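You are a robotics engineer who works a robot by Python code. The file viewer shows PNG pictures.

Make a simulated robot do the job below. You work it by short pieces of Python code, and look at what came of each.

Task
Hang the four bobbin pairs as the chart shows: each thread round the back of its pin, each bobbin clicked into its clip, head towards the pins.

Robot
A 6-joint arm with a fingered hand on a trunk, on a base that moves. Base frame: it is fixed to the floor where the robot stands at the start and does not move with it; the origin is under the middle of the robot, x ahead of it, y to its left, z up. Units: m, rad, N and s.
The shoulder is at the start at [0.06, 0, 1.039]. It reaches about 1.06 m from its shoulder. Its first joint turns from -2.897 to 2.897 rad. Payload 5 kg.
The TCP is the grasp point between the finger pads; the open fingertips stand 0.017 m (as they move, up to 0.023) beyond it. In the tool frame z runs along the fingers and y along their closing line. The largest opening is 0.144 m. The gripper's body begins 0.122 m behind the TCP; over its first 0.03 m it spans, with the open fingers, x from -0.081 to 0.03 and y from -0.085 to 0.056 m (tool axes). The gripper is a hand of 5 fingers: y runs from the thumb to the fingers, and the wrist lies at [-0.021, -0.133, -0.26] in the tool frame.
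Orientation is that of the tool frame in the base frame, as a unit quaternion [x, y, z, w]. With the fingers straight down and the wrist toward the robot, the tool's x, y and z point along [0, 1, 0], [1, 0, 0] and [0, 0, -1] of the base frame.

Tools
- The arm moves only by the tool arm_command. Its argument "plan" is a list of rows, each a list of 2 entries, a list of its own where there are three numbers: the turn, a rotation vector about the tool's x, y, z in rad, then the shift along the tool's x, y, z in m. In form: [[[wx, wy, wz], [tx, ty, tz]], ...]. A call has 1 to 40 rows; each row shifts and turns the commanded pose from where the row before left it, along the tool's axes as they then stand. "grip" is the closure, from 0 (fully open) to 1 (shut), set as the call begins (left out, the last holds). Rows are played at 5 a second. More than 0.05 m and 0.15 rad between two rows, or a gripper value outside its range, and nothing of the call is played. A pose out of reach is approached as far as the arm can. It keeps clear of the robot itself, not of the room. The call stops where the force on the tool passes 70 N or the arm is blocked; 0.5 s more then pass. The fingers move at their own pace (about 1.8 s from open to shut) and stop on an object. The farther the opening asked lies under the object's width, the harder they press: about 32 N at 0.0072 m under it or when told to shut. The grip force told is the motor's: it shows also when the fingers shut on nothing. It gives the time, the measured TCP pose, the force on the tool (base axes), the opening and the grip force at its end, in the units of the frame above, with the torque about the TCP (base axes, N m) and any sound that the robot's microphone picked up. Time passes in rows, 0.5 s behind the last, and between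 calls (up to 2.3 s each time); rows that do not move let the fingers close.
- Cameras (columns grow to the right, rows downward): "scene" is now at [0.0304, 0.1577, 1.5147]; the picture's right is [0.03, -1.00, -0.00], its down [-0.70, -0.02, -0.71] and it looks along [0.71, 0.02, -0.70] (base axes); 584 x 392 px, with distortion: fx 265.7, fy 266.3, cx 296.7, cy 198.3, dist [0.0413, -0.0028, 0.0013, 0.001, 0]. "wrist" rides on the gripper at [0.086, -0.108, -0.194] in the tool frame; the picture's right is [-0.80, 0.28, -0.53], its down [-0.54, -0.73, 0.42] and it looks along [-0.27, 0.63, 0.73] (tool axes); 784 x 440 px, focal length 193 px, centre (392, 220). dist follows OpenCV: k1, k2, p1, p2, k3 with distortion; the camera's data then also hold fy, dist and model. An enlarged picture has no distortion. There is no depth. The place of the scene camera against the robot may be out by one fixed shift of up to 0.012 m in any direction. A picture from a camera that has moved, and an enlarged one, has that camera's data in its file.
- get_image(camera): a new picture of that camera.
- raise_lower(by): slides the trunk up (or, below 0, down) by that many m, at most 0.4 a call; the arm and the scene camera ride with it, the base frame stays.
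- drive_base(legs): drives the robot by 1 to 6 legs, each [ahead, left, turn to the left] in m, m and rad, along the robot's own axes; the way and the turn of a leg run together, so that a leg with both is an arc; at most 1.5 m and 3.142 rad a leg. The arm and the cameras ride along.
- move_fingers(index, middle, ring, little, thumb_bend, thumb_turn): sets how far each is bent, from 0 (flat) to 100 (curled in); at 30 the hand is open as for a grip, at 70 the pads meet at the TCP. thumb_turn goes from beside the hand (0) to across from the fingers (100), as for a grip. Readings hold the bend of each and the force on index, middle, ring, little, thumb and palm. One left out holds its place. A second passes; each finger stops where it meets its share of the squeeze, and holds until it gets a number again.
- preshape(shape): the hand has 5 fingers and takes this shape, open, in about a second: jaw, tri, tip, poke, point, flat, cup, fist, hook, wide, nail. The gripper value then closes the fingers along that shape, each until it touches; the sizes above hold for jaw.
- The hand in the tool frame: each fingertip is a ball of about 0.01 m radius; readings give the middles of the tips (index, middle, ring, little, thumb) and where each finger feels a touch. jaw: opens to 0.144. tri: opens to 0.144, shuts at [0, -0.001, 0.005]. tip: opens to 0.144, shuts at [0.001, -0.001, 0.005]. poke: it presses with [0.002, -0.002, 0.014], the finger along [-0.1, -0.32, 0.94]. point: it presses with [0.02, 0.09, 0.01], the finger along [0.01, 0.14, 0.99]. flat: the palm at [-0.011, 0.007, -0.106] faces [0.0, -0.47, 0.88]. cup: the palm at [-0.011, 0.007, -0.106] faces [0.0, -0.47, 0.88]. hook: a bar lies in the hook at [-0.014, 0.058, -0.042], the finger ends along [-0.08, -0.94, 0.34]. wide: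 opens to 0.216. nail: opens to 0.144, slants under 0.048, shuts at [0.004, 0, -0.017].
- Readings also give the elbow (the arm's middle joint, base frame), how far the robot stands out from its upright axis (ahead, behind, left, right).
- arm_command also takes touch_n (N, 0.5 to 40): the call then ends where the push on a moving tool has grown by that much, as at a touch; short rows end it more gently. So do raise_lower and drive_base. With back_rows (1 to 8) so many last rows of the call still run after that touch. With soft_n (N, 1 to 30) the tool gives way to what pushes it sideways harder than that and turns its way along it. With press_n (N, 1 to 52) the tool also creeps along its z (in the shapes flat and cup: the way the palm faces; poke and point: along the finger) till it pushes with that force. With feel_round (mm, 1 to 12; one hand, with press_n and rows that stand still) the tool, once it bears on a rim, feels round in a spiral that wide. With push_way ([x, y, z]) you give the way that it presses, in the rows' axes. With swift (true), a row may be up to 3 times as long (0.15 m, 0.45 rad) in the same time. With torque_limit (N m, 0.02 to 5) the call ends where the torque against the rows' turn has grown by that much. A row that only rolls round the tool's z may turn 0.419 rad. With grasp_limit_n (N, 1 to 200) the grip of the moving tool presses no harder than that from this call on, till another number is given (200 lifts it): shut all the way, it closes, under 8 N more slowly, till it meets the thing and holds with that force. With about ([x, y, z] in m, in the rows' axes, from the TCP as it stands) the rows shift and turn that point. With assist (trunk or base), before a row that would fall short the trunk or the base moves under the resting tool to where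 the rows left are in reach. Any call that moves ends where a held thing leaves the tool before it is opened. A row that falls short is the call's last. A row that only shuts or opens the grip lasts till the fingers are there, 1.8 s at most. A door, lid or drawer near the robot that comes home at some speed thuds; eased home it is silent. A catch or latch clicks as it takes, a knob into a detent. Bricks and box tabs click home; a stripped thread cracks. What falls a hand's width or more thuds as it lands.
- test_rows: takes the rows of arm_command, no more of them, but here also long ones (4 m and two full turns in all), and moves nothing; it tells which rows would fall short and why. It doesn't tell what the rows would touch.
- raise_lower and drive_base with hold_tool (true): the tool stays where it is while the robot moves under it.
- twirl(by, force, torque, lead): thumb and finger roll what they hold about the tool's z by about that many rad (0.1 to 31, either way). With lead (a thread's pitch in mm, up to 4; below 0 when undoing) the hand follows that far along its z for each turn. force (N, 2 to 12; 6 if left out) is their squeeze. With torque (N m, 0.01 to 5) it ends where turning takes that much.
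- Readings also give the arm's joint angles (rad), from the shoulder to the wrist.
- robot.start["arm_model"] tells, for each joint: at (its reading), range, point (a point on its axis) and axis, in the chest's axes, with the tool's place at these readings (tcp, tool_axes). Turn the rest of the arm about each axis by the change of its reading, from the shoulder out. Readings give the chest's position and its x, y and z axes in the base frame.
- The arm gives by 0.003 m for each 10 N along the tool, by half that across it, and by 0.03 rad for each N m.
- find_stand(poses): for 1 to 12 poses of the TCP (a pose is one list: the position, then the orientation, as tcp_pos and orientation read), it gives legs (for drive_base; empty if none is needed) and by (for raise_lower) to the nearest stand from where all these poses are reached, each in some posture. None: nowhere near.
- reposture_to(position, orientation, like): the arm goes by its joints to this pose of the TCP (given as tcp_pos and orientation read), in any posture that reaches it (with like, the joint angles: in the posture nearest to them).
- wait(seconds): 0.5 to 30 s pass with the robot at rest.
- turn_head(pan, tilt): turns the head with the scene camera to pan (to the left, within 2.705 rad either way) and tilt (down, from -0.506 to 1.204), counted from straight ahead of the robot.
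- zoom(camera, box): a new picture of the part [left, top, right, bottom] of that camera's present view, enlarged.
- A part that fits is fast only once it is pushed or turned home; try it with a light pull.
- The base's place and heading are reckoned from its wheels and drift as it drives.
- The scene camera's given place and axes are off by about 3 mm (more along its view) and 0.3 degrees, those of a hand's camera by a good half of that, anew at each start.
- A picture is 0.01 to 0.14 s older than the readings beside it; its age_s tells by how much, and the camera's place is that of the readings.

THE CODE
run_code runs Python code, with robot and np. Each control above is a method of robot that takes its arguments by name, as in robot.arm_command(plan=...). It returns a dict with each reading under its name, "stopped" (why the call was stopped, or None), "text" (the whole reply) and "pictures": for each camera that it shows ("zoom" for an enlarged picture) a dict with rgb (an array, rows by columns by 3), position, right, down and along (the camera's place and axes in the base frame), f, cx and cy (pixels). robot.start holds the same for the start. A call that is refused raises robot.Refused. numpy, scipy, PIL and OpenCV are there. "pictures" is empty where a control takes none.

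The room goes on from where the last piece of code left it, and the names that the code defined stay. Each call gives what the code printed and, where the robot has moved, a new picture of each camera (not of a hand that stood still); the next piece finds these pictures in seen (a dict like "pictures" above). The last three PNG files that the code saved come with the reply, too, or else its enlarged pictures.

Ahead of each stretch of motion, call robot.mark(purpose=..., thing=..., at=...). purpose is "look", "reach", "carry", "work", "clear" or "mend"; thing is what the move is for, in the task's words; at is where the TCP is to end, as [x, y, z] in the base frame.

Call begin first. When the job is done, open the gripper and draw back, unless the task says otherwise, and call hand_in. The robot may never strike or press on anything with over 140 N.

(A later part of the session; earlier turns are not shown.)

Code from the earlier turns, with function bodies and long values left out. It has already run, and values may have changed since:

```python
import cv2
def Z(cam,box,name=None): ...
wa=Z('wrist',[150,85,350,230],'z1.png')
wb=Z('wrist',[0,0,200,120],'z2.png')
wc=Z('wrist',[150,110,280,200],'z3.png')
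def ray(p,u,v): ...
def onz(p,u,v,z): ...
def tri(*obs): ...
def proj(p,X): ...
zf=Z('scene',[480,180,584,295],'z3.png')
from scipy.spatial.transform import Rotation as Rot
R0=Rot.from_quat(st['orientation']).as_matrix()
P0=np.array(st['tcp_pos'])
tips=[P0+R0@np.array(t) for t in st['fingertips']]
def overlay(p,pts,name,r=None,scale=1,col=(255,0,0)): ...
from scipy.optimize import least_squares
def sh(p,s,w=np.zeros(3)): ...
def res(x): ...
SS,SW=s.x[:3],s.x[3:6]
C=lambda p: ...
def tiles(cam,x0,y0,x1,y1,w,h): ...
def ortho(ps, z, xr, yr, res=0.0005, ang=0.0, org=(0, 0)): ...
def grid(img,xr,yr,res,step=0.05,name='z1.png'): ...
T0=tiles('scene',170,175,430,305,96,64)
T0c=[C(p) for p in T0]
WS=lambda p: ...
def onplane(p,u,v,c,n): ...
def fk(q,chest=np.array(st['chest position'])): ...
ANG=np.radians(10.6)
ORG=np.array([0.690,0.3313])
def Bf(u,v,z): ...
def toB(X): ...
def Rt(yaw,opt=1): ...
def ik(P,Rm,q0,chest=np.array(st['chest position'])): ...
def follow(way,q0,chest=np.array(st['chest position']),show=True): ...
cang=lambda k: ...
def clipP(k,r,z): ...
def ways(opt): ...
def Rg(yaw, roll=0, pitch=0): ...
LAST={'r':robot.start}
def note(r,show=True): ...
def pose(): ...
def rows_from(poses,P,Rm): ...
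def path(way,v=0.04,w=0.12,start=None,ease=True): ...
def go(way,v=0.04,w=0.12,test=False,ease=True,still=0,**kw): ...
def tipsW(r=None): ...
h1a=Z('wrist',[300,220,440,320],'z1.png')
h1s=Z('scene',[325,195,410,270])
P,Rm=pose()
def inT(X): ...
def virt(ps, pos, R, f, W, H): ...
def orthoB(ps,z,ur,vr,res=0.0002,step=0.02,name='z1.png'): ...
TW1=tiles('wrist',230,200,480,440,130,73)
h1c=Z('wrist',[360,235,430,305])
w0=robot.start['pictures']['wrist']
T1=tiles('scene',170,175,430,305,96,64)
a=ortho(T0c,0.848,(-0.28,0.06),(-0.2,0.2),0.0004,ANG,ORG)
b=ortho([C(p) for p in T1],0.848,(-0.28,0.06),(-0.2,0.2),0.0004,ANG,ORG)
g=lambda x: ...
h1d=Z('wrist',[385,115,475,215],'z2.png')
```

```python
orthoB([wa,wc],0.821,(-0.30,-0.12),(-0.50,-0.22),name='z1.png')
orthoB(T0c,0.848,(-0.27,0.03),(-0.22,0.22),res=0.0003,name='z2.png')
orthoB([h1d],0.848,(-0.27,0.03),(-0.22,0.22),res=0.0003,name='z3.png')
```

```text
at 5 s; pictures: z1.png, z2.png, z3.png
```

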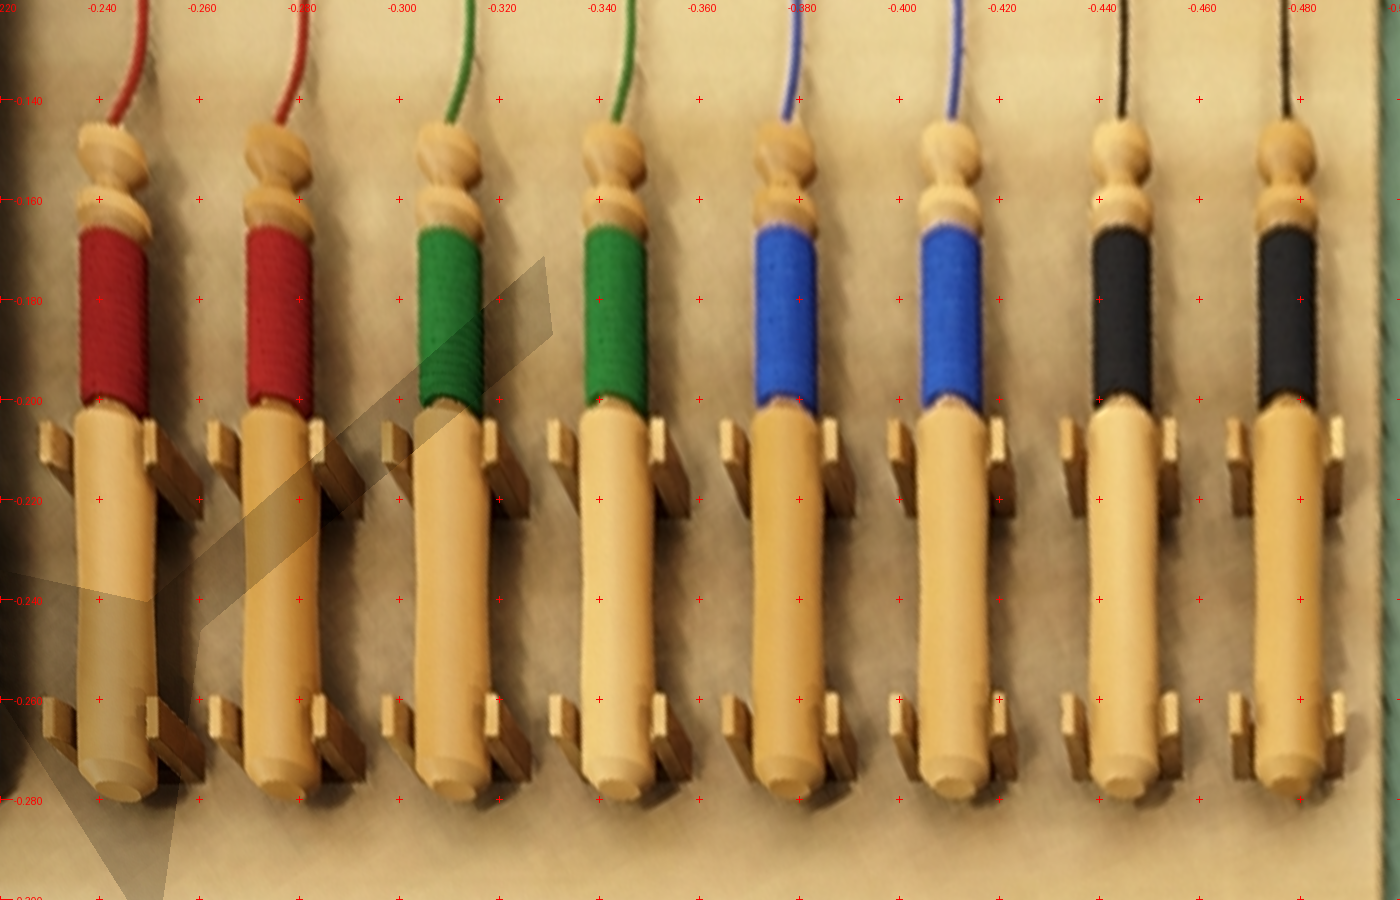

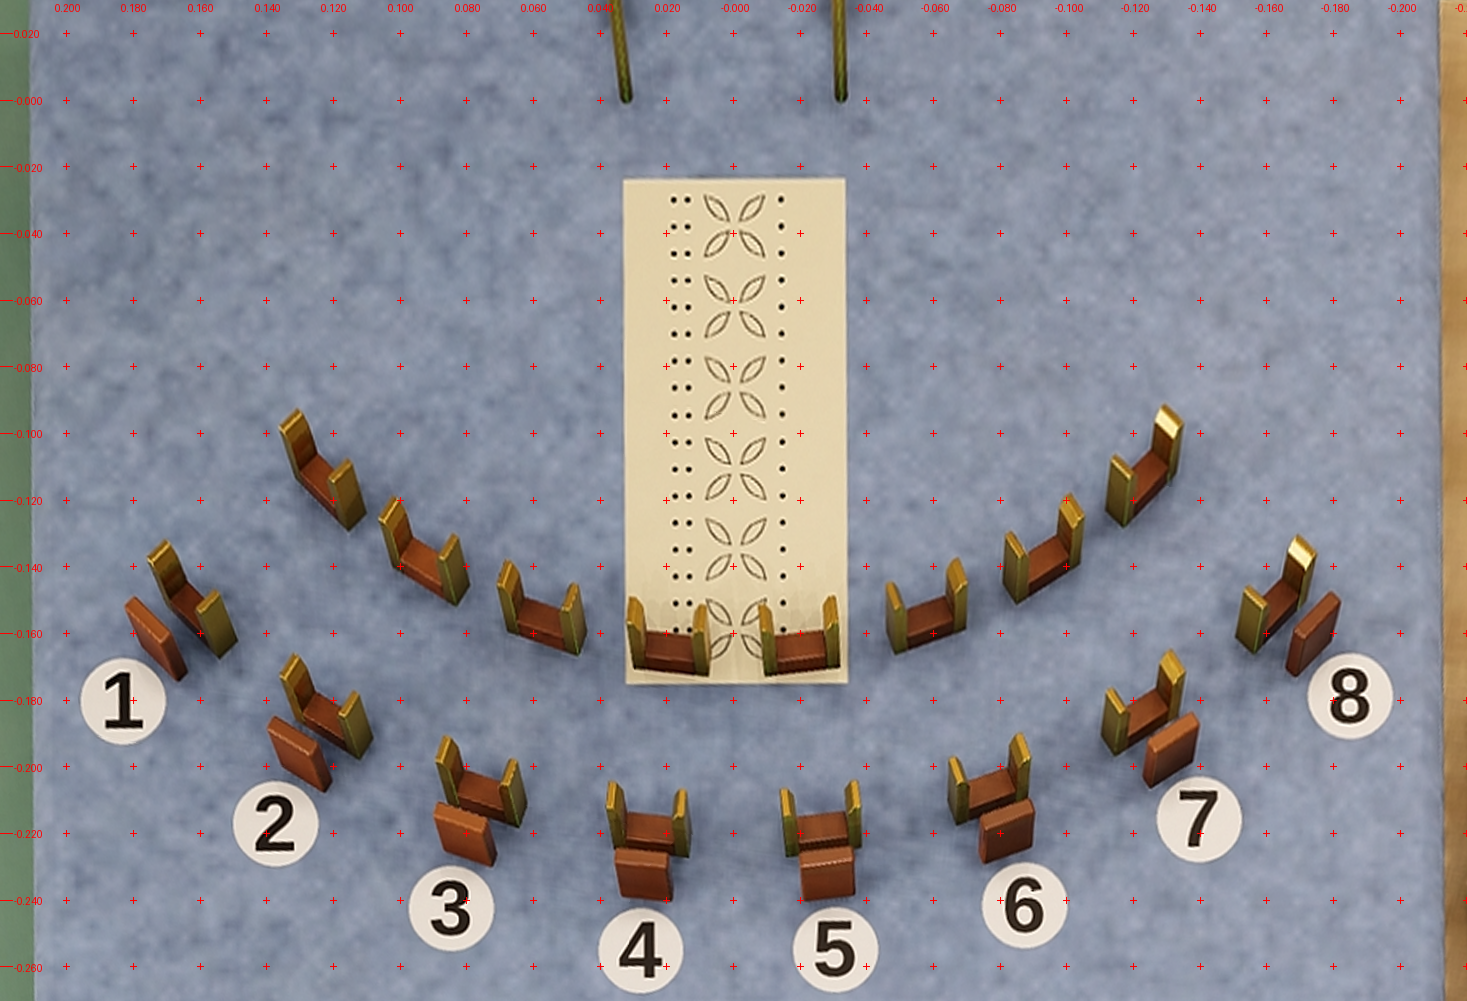

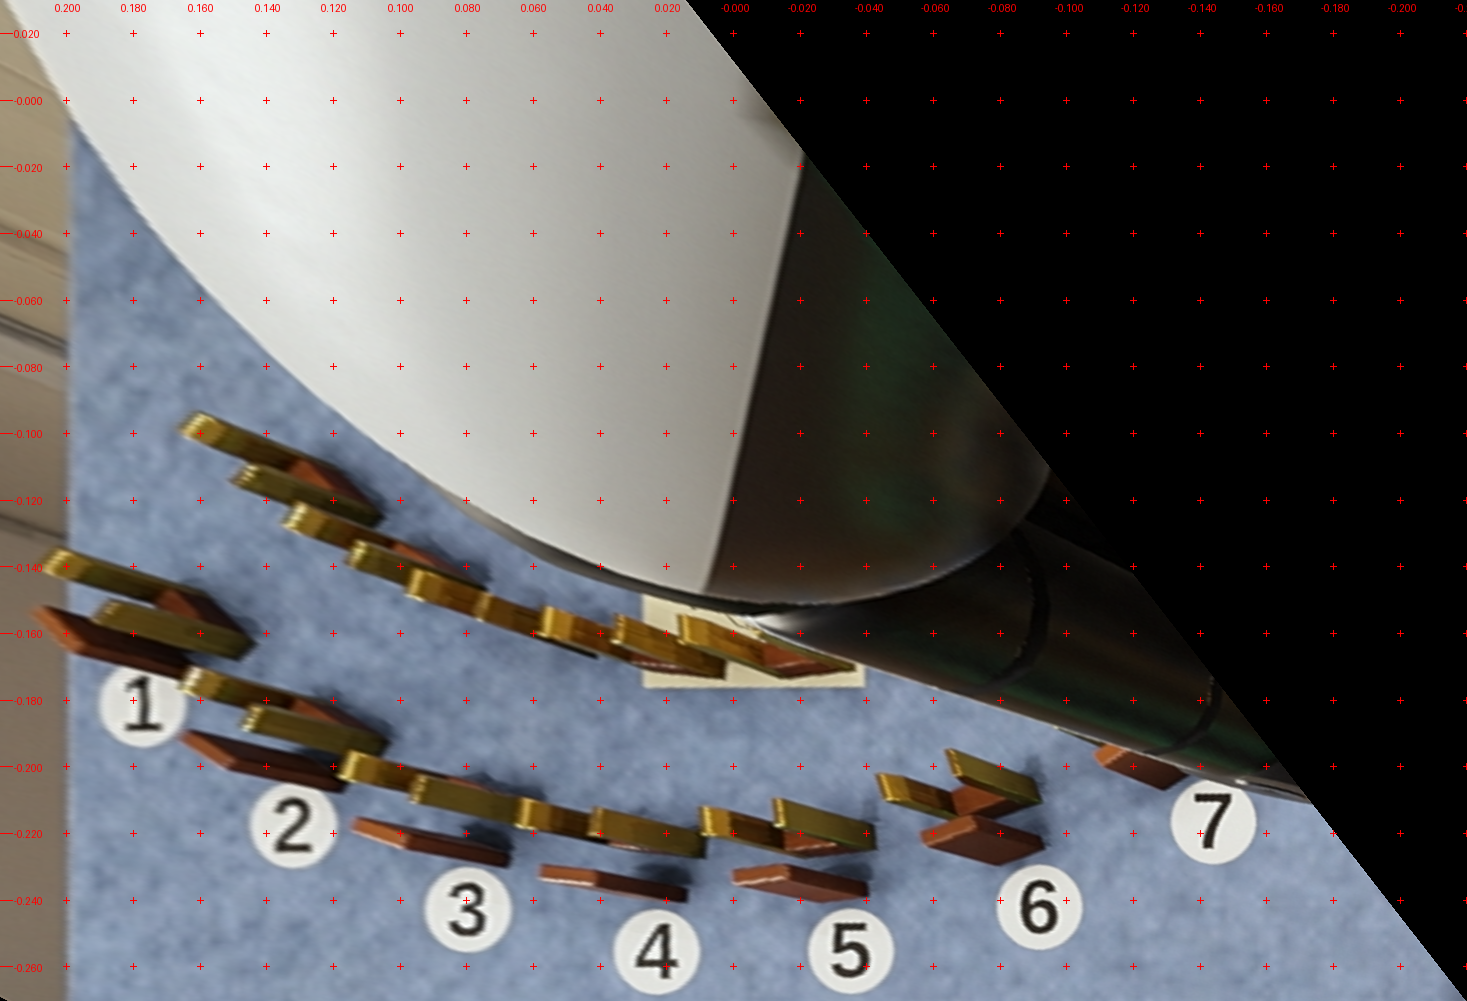

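```python
VIEW={}   # name -> (kind, raw picture dict giving the camera pose)
VIEW['s0']=('s',T0[0]);VIEW['s1']=('s',h1s);VIEW['w0']=('w',wa);VIEW['w1']=('w',h1a)
OBS={}    # point name -> list of (view, direction in raw base axes)
def addray(n,view,d): OBS.setdefault(n,[]).append((view,d/np.linalg.norm(d)))
def addpix(n,view,p,u,v): addray(n,view,ray(p,u,v)[1])
def addortho(n,view,px,z,u1,v1,res,corr=False):
    X=Bf(u1-px[1]*res,v1-px[0]*res,z);p=VIEW[view][1]
    if corr: d=Rot.from_rotvec(-SW).apply(X-(p['position']+SS))
    else: d=X-p['position']
    addray(n,view,d)
posts={'b4FL':[(573,441),(554,439),(574,448)],'b4FR':[(677,440),(658,438),(678,448)],'b4RL':[(574,714),(556,715),(575,724)],'b4RR':[(678,713),(659,714),(679,723)],
'b7FL':[(1085,437),(1067,439),(1087,445)],'b7FR':[(1189,437),(1170,438),(1191,445)],'b7RL':[(1086,710),(1068,713),(1089,721)],'b7RR':[(1190,709),(1171,713),(1192,720)],
'b1RL':[(68,717),(49,717),(65,725)],'b1RR':[(171,716),(153,716),(169,725)],
't1':[(116,786),(118,791),(135,788)],'t3':[(450,786),(453,790),(470,787)],'t5':[(787,785),(790,788),(805,785)],'t7':[(1117,784),(1124,787),(1140,784)]}
for n,l in posts.items():
    for vw,px in zip(['s0','w0','w1'],l): addortho(n,vw,px,0.821,-0.12,-0.22,0.0002,corr=vw=='s0')
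labs={'L1':[(123,701),(143,704)],'L2':[(275,823),(294,825)],'L3':[(451,908),(468,909)],'L4':[(640,950),(657,952)],'L5':[(835,950),(850,951)],'L6':[(1024,906),(1040,907)],'L7':[(1199,819),(1213,821)],'L8':[(1350,696)],'pNR':[(848,683),(865,687)],'pNL':[(626,684),(644,688)],'pFR':[(846,178)],'pinW':[(841,97)],'pinY':[(626,98)]}
for n,l in labs.items():
    for vw,px in zip(['s0','w1'],l): addortho(n,vw,px,0.848,0.03,0.22,0.0003,corr=vw=='s0')
for n,px in {'L8':(600,370),'L7':(401,344),'L6':(151,287),'pinW':(508,46),'pFR':(468,56),'pNR':(145,135)}.items(): addpix(n,'w0',wb,*px)
t1=tipsW()
KNOWN=[(tips[0],'s0',ray(zf,255,122.5)[1]),(tips[1],'s0',ray(zf,292,124)[1]),(tips[2],'s0',ray(zf,328,118.5)[1]),(t1[0],'s1',ray(h1s,450/2,442/2)[1]),(t1[4],'s1',ray(h1s,590/2,421/2)[1])]
def corr(kind,p,x):
    if kind=='s': return x[:3],x[3:6]
    A=np.stack([p['right'],p['down'],p['along']],1);return A@x[6:9],A@x[9:12]
def camray(view,d,x):
    kind,p=VIEW[view];s_,w_=corr(kind,p,x);return p['position']+s_,Rot.from_rotvec(w_).apply(d)
def solvepts(x):
    out={};r=[]
    for n,l in OBS.items():
        if len(l)<2: continue
        A=np.zeros((3,3));b=np.zeros(3);MM=[]
        for vw,d in l:
            o,dd=camray(vw,d,x);M=np.eye(3)-np.outer(dd,dd);A+=M;b+=M@o;MM.append((M,o))
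        X=np.linalg.solve(A,b);out[n]=X
        for M,o in MM:r+=list(M@(X-o)/0.0004)
    return out,r
def resid(x):
    out,r=solvepts(x)
    for X,vw,d in KNOWN:
        o,dd=camray(vw,d,x);r+=list(np.cross(dd,X-o)/0.0015)
    zz=np.array([X[2] for n,X in out.items() if n[0] in 'Lp']);r+=list((zz-zz.mean())/0.0005)
    return np.r_[r,x[:3]/0.007,x[3:6]/0.004,x[6:9]/0.0015,x[9:]/0.0025]
def BA():
    global XC,PTS
    o=least_squares(resid,np.zeros(12),x_scale=0.002);XC=o.x;PTS=solvepts(XC)[0];print(XC,'rms',np.sqrt(np.mean(o.fun**2)))
    print('sd',np.sqrt(np.diag(np.linalg.inv(o.jac.T@o.jac))))
BA()
for n,X in PTS.items():print(n,toB(X))
def CS(p): return sh(p,*corr('s',p,XC))
def CW(p): return sh(p,*corr('w',p,XC))
```

```text
[ 0.0046 -0.0024  0.0055  0.0009 -0.0022 -0.0021  0.0006 -0.0006  0.0013  0.0001  0.0018 -0.0016] rms 0.31037711743607455
sd [0.0019 0.0023 0.0021 0.0024 0.0022 0.0021 0.0007 0.0008 0.0007 0.0014 0.001  0.0015]
b4FL [-0.2104 -0.3344  0.8253]
b4FR [-0.2104 -0.3549  0.8256]
b4RL [-0.2646 -0.3347  0.8252]
b4RR [-0.2645 -0.3551  0.8254]
b7FL [-0.2101 -0.4355  0.8258]
b7FR [-0.2102 -0.4559  0.8262]
b7RL [-0.2642 -0.4358  0.8258]
b7RR [-0.2642 -0.4562  0.826 ]
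b1RL [-0.265  -0.2343  0.8249]
b1RR [-0.2648 -0.2548  0.8249]
t1 [-0.2765 -0.2451  0.8202]
t3 [-0.2762 -0.312   0.8197]
t5 [-0.2758 -0.3794  0.8197]
t7 [-0.275  -0.4463  0.8186]
L1 [-0.1801  0.1803  0.8476]
L2 [-0.2165  0.1349  0.8475]
L3 [-0.2418  0.0822  0.8475]
L4 [-0.2545  0.0256  0.8474]
L5 [-0.2543 -0.0327  0.8475]
L6 [-0.241  -0.0893  0.8471]
L7 [-0.2151 -0.1417  0.8474]
L8 [-0.1785 -0.1868  0.8477]
pNR [-0.1743 -0.0367  0.8475]
pNL [-0.175   0.0298  0.8475]
pFR [-0.0243 -0.036   0.8481]
pinW [ 0.0016 -0.0345  0.8469]
at 5 s; pictures: none, as the robot has not moved
```

```python
# clip fan centre and heading from the labels
Lp=np.array([PTS['L%d'%k][:2] for k in range(1,9)])
def fanres(x):
    return np.concatenate([x[:2]-x[3]*np.array([np.cos(x[2]+(k-4.5)*x[4]),np.sin(x[2]+(k-4.5)*x[4])])-Lp[k-1] for k in range(1,9)])
fan=least_squares(fanres,[0.69,0.33,ANG,0.257,np.radians(13)]);FAN=fan.x;print(FAN,np.degrees(FAN[[2,4]]),abs(fan.fun).max(),toB([*FAN[:2],0]))
RYAW=FAN[2]
def restP(i,z=0.8195): return Bf(-0.2374+0.00013*(i-4),-0.3449-0.0336*(i-4),z)
CAMS=[]
def logcam():
    p=Z('wrist',[300,220,440,320]);P,Rm=pose();A=np.stack([p['right'],p['down'],p['along']],1)
    CAMS.append((Rm.T@(p['position']-P),Rm.T@A));return p
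CAMS.append((R0.T@(w0['position']-P0),R0.T@np.stack([w0['right'],w0['down'],w0['along']],1)));logcam()
G=restP(3)
r=go([(G+[0,0,0.028],Rg(RYAW))],v=0.025,grip=0.9)
print(r['fingertips'],r['orientation'])
p=logcam();print(CAMS[-1][0])
h2=Z('wrist',[345,215,445,305]);overlay(CW(h2),list(tipsW()[[0,4]]),'z1.png',0.01,2)
h2s=Z('scene',[325,215,385,270]);overlay(CS(h2s),list(tipsW()[[0,4]]),'z2.png',0.01,2)
```

```text
[0.6921 0.3292 0.1895 0.2578 0.2264] [10.8597 12.9739] 0.00014432561708072056 [ 0.0017 -0.0024  0.    ]
t 6.7 stop None tcp [ 0.5119 -0.0175  0.8472] B [-0.2392 -0.3101  0.8472] F [0.1, -0.8, 0.0] w 0.0139 gf 0.1 ff [0.0, 0.0, 0.1, 0.0, 0.0, 0.0]
    ["joints allow a turn about the tool's z of: [1.571, -0.175]"]
[[0.0008, 0.0173, 0.0068], [-0.0121, -0.0044, -0.0679], [-0.0346, -0.0095, -0.0786], [-0.0524, -0.0118, -0.0881], [0.0002, -0.0181, 0.0032]] [-0.094, 0.996, -0.003, -0.002]
[ 0.086  -0.1094 -0.1947]
at 7 s; pictures: scene, wrist, z1.png, z2.png
```

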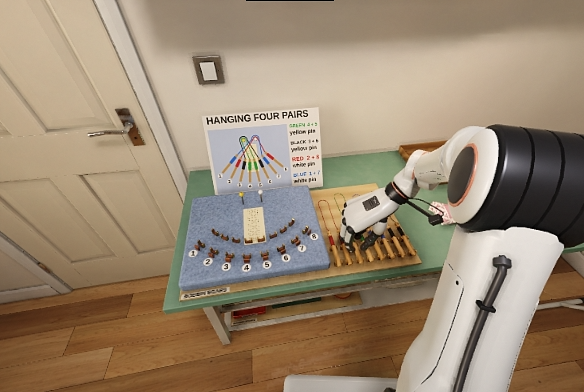

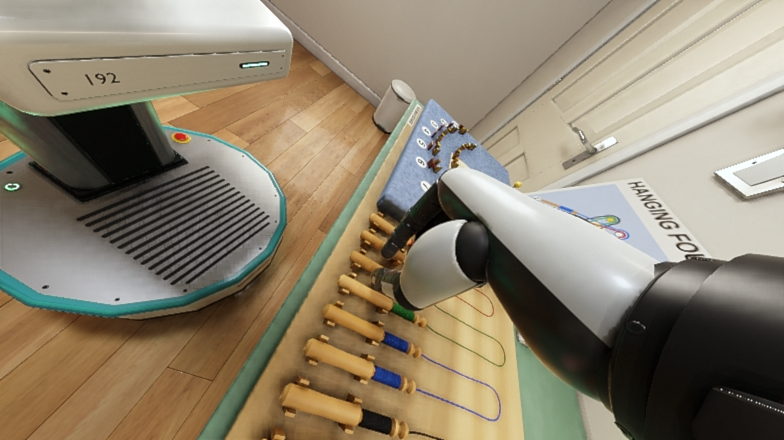

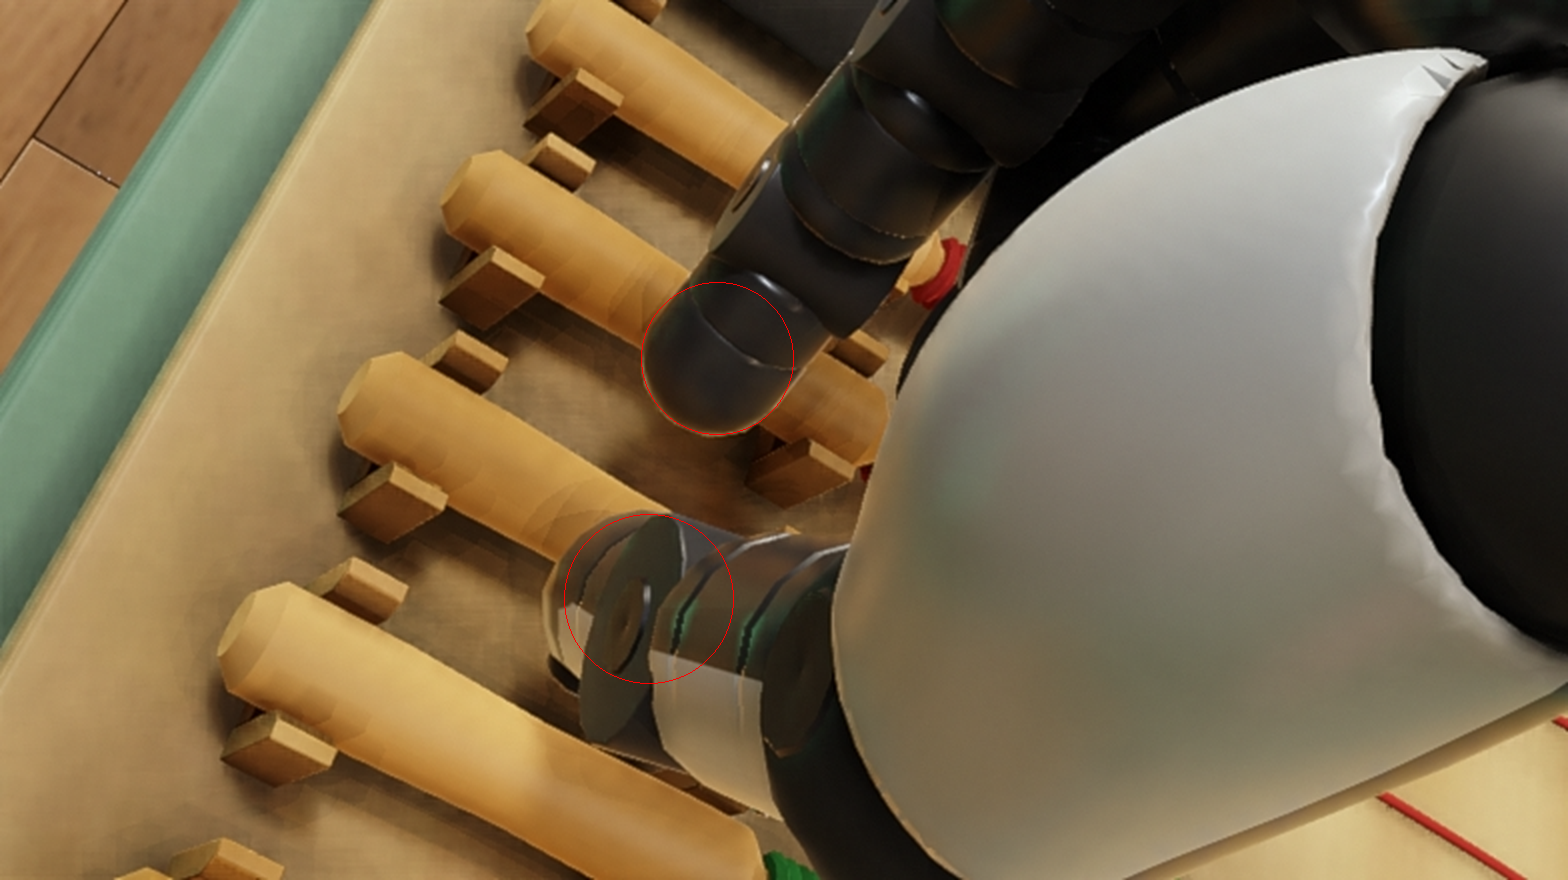

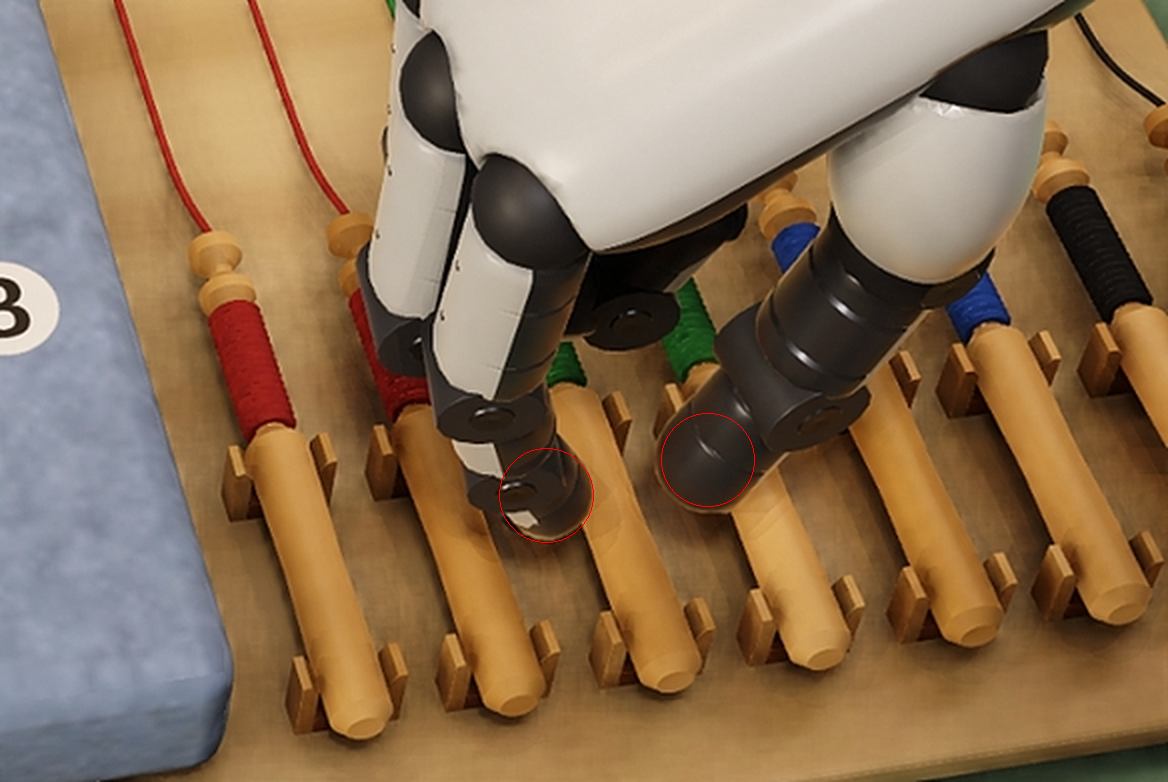

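```python
def mount():
    return np.mean([c[0] for c in CAMS],0),Rot.from_matrix(np.array([c[1] for c in CAMS])).mean().as_matrix()
def rawpose():
    r=LAST['r'];return np.array(r['tcp_pos']),Rot.from_quat(r['orientation']).as_matrix()
def sync(show=True):
    p=Z('wrist',[345,215,445,305]);P,Rm=rawpose();A=Rot.from_matrix(np.stack([p['right'],p['down'],p['along']],1)).as_matrix()
    key=LAST['r']['time_s']
    if LAST.get('key')!=key: CAMS.append((Rm.T@(p['position']-P),Rm.T@A));LAST['key']=key
    t,M=mount();R2=A@M.T;P2=p['position']-R2@t;LAST['pose']=(P2,R2,key)
    if show: print('cam-derived tcp',P2,'B',toB(P2),'diff',(P2-P)*1000,'rot',Rot.from_matrix(R2@Rm.T).as_rotvec())
    return p
def pose():
    if 'pose' in LAST and LAST['pose'][2]==LAST['r']['time_s']: return LAST['pose'][:2]
    return rawpose()
LAST['key']=LAST['r']['time_s']
sync();print([c[0] for c in CAMS]);print(Rot.from_matrix(pose()[1]@Rg(RYAW).T).as_rotvec())
r=go([(G+[0,0,0.006],Rg(RYAW))],v=0.003,ease=False,touch_n=3)
print(r['fingertips']);print(r['text'][:600])
h3=sync();overlay(CW(h3),list(tipsW()[[0,4]]),'z1.png',0.01,2)
h3s=Z('scene',[325,215,385,270]);overlay(CS(h3s),list(tipsW()[[0,4]]),'z2.png',0.01,2)
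```

```text
cam-derived tcp [ 0.5115 -0.0175  0.8477] B [-0.2396 -0.31    0.8477] diff [-0.3937 -0.0012  0.5259] rot [ 0.0019 -0.0002 -0.0002]
[array([ 0.0846, -0.1099, -0.1944]), array([ 0.0859, -0.108 , -0.1941]), array([ 0.086 , -0.1094, -0.1947])]
[-0.0044  0.0032 -0.0016]
t 8.7 stop stopped in row 7: the force on the tool changed by as much as was asked; the commanded pose now lies on the row's line, as far along as the tool got tcp [ 0.5135 -0.0187  0.8336] B [-0.2379 -0.3116  0.8336] F [-0.1, 1.8, 0.1] w 0.0124 gf 0.1 ff [0.4, 0.0, 0.0, 0.0, 2.0, 0.1]
    ['touch: [[0.0049, 0.0284, 0.0089], -, -, -, [0.0049, -0.0283, 0.0092]]', "joints allow a turn about the tool's z of: [1.745, -0.175]", "stopped in row 7: the force on the tool changed by as much as was asked; the commanded pose now lies on the row's line, as far along as the tool got"]
[[0.0008, 0.0173, 0.0068], [-0.0121, -0.0044, -0.0679], [-0.0346, -0.0095, -0.0786], [-0.0524, -0.0118, -0.0881], [0.0002, -0.0169, 0.0044]]
time_s: 8.7
tcp_pos: [0.5135, -0.0187, 0.8336]
orientation: [-0.094, 0.996, -0.003, -0.002]
force: [-0.1, 1.8, 0.1]
ft_torque: [0.02, 0.02, -0.01]
grip_width: 0.0124
grasp_force: 0.1
shape: tip
bend: [65.0, 93.0, 95.0, 96.0, 67.0, 100.0]
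finger forces: [0.4, 0.0, 0.0, 0.0, 2.0, 0.1]
fingertips: [[0.0008, 0.0173, 0.0068], [-0.0121, -0.0044, -0.0679], [-0.0346, -0.0095, -0.0786], [-0.0524, -0.0118, -0.0881], [0.0002, -0.0169, 0.0044]]
touch: [[0.0049, 0.0284, 0.0089], -, -, -, [0.0049, -0.0283, 0.0092]]
joint angles: [0.281, 0.447, 0.0, 1.857, 0.18, 1.459, -2.779]
elbow: [0.2403, -0.0536, 1.3429
cam-derived tcp [ 0.5134 -0.0178  0.8344] B [-0.2378 -0.3106  0.8344] diff [-0.0957  0.9129  0.801 ] rot [ 0.0009 -0.0005 -0.0019]
at 9 s; pictures: scene, wrist, z1.png, z2.png
```

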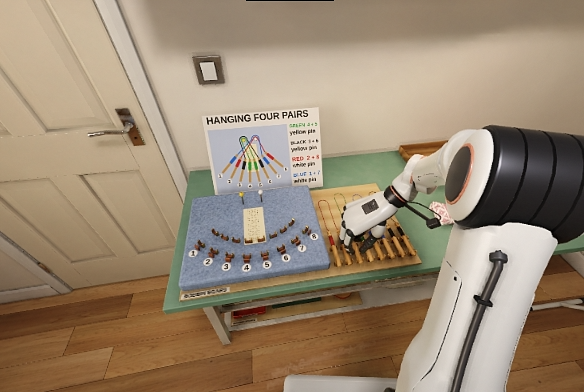

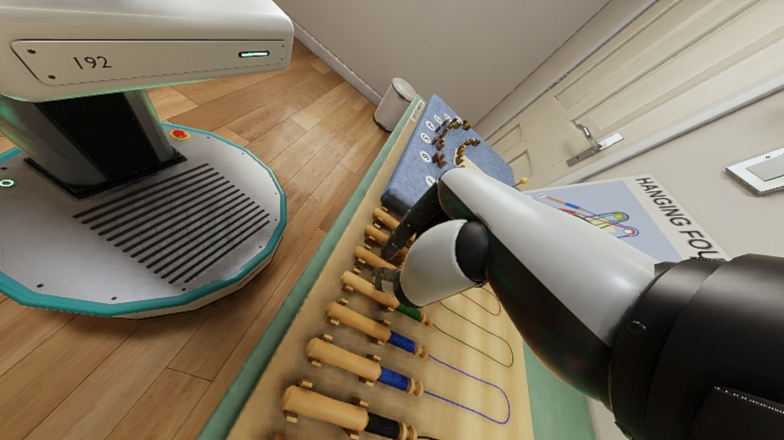

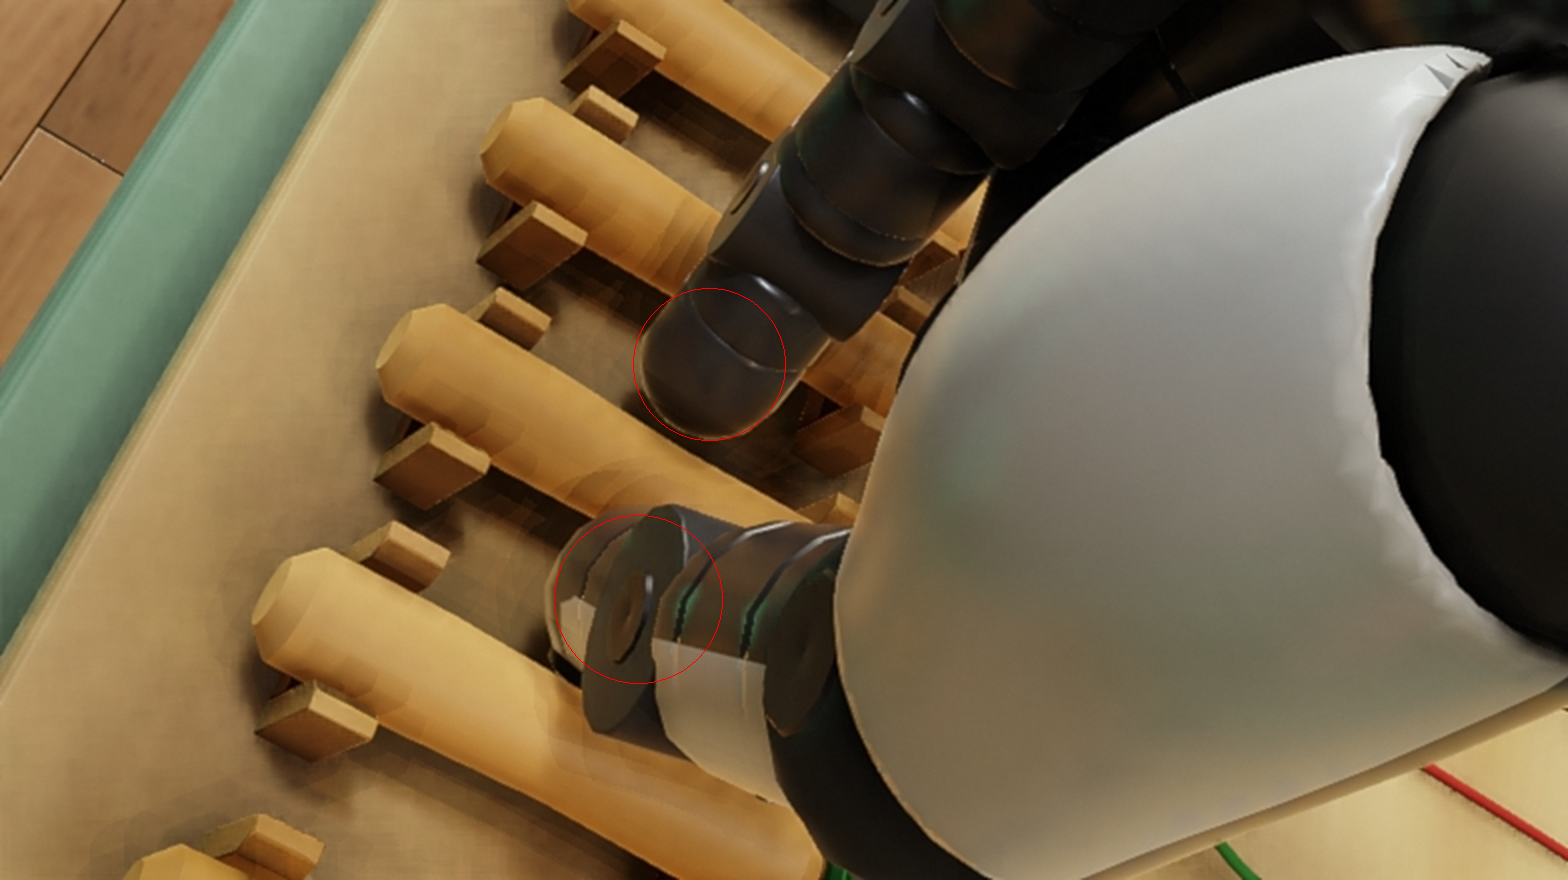

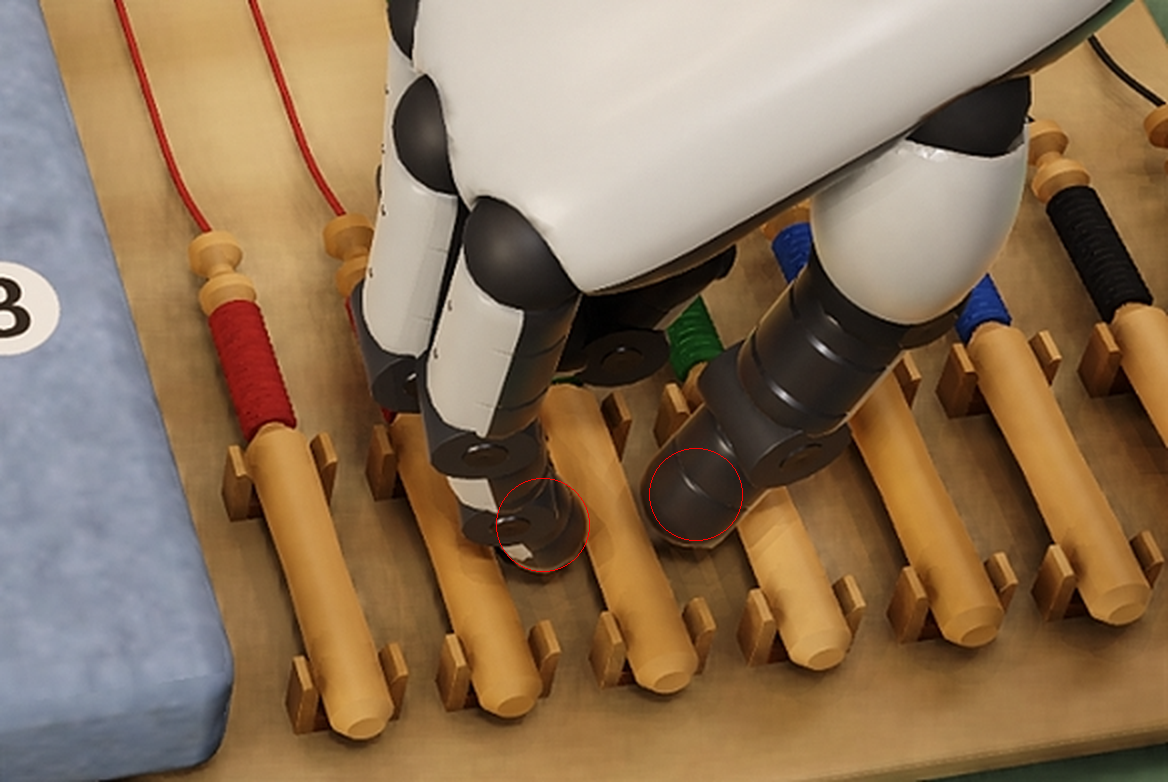

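```python
P,Rm=pose()
r=go([(P+[0,0,-0.0045],Rm)],v=0.0015,ease=False,touch_n=7)
print(r['fingertips'])
h3=sync();overlay(CW(h3),list(tipsW()[[0,4]]),'z1.png',0.01,2)
print([toB(t) for t in tipsW()[[0,4]]])
```

```text
t 9.8 stop None tcp [ 0.5142 -0.0179  0.8311] B [-0.237  -0.3109  0.8311] F [-0.5, 3.0, 3.6] w 0.0141 gf 0.0 ff [1.2, 0.0, 0.0, 0.0, 7.8, 0.1]
    ['touch: [[0.0018, 0.027, 0.005], -, -, -, [0.0049, -0.0228, 0.0074]]', "joints allow a turn about the tool's z of: [3.491, -0.175]"]
[[0.001, 0.0157, 0.0062], [-0.0121, -0.0044, -0.0679], [-0.0346, -0.0095, -0.0786], [-0.0524, -0.0118, -0.0881], [0.0007, -0.0163, 0.004]]
cam-derived tcp [ 0.513  -0.018   0.8304] B [-0.2382 -0.3108  0.8304] diff [-1.1519 -0.0718 -0.6691] rot [-0.0005  0.0003 -0.0003]
[array([-0.2381, -0.2952,  0.8248]), array([-0.2377, -0.3272,  0.8272])]
at 10 s; pictures: scene, wrist, z1.png
```

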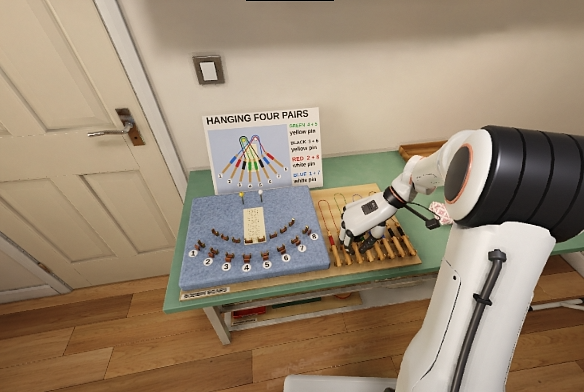

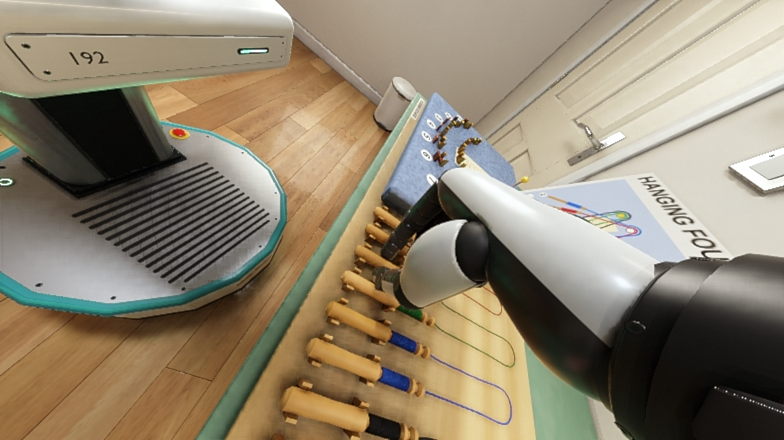

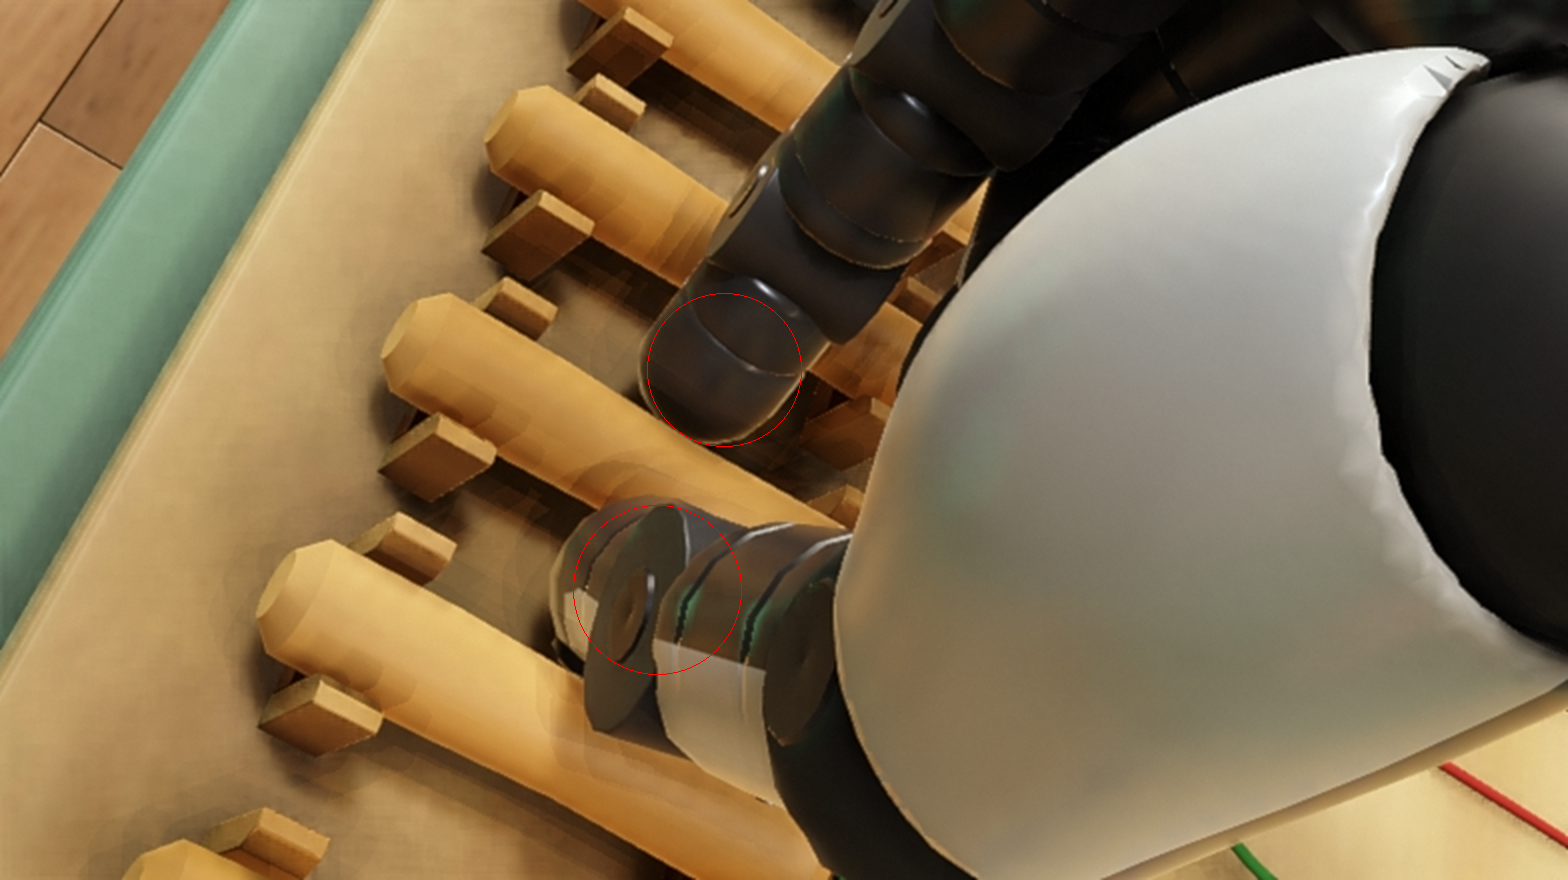

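```python
ZR=[[0,0,0],[0,0,0]]
r=note(robot.arm_command(plan=[ZR],grip=1.0,grasp_limit_n=12));print(r['fingertips'])
sync();P,Rm=pose()
robot.mark(purpose='carry',thing='left green bobbin to clip 5',at=clipP(5,0.196,0.87).tolist())
r=go([(P+[0,0,0.03],Rg(RYAW))],v=0.008);print(r['fingertips'])
h4=sync();overlay(CW(h4),list(tipsW()[[0,4]]),'z1.png',0.01,2)
h4s=Z('scene',[325,205,395,270]);overlay(CS(h4s),list(tipsW()[[0,4]]),'z2.png',0.01,2)
```

```text
t 10.8 stop None tcp [ 0.5139 -0.0185  0.8279] B [-0.2374 -0.3114  0.8279] F [0.3, 1.2, 2.8] w 0.0124 gf 12.2 ff [10.5, 0.0, 0.0, 0.1, 10.0, 0.0]
    ['mean force: [-0.37, 2.37, 3.01]', 'touch: [[0.0008, 0.0051, 0.0074], -, -, -, [-0.0003, -0.0063, 0.0048]]', "joints allow a turn about the tool's z of: [3.491, -0.175]"]
[[0.0008, 0.0138, 0.0054], [-0.0121, -0.0045, -0.0752], [-0.0351, -0.0097, -0.085], [-0.0508, -0.01, -0.0944], [-0.0003, -0.0153, 0.0027]]
cam-derived tcp [ 0.5142 -0.02    0.8298] B [-0.2375 -0.313   0.8298] diff [ 0.2603 -1.5113  1.8729] rot [ 0.0009 -0.0001 -0.0023]
t 12.5 stop None tcp [ 0.5135 -0.0194  0.8594] B [-0.238  -0.3122  0.8594] F [0.2, 0.0, -0.5] w 0.0108 gf 11.7 ff [9.1, 0.0, 0.0, 0.1, 9.2, 0.0]
    ['touch: [[0.001, 0.0059, 0.0066], -, -, -, [-0.0003, -0.0068, 0.0057]]', "joints allow a turn about the tool's z of: [1.571, -0.175]"]
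[[0.0013, 0.0129, 0.0069], [-0.0123, -0.0024, -0.0829], [-0.0349, -0.0067, -0.0927], [-0.0518, -0.008, -0.1008], [0.0, -0.0164, 0.0028]]
cam-derived tcp [ 0.5128 -0.0196  0.8589] B [-0.2387 -0.3124  0.8589] diff [-0.6922 -0.2463 -0.4756] rot [-0.0005 -0.0013  0.0026]
at 12 s; pictures: scene, wrist, z1.png, z2.png
```

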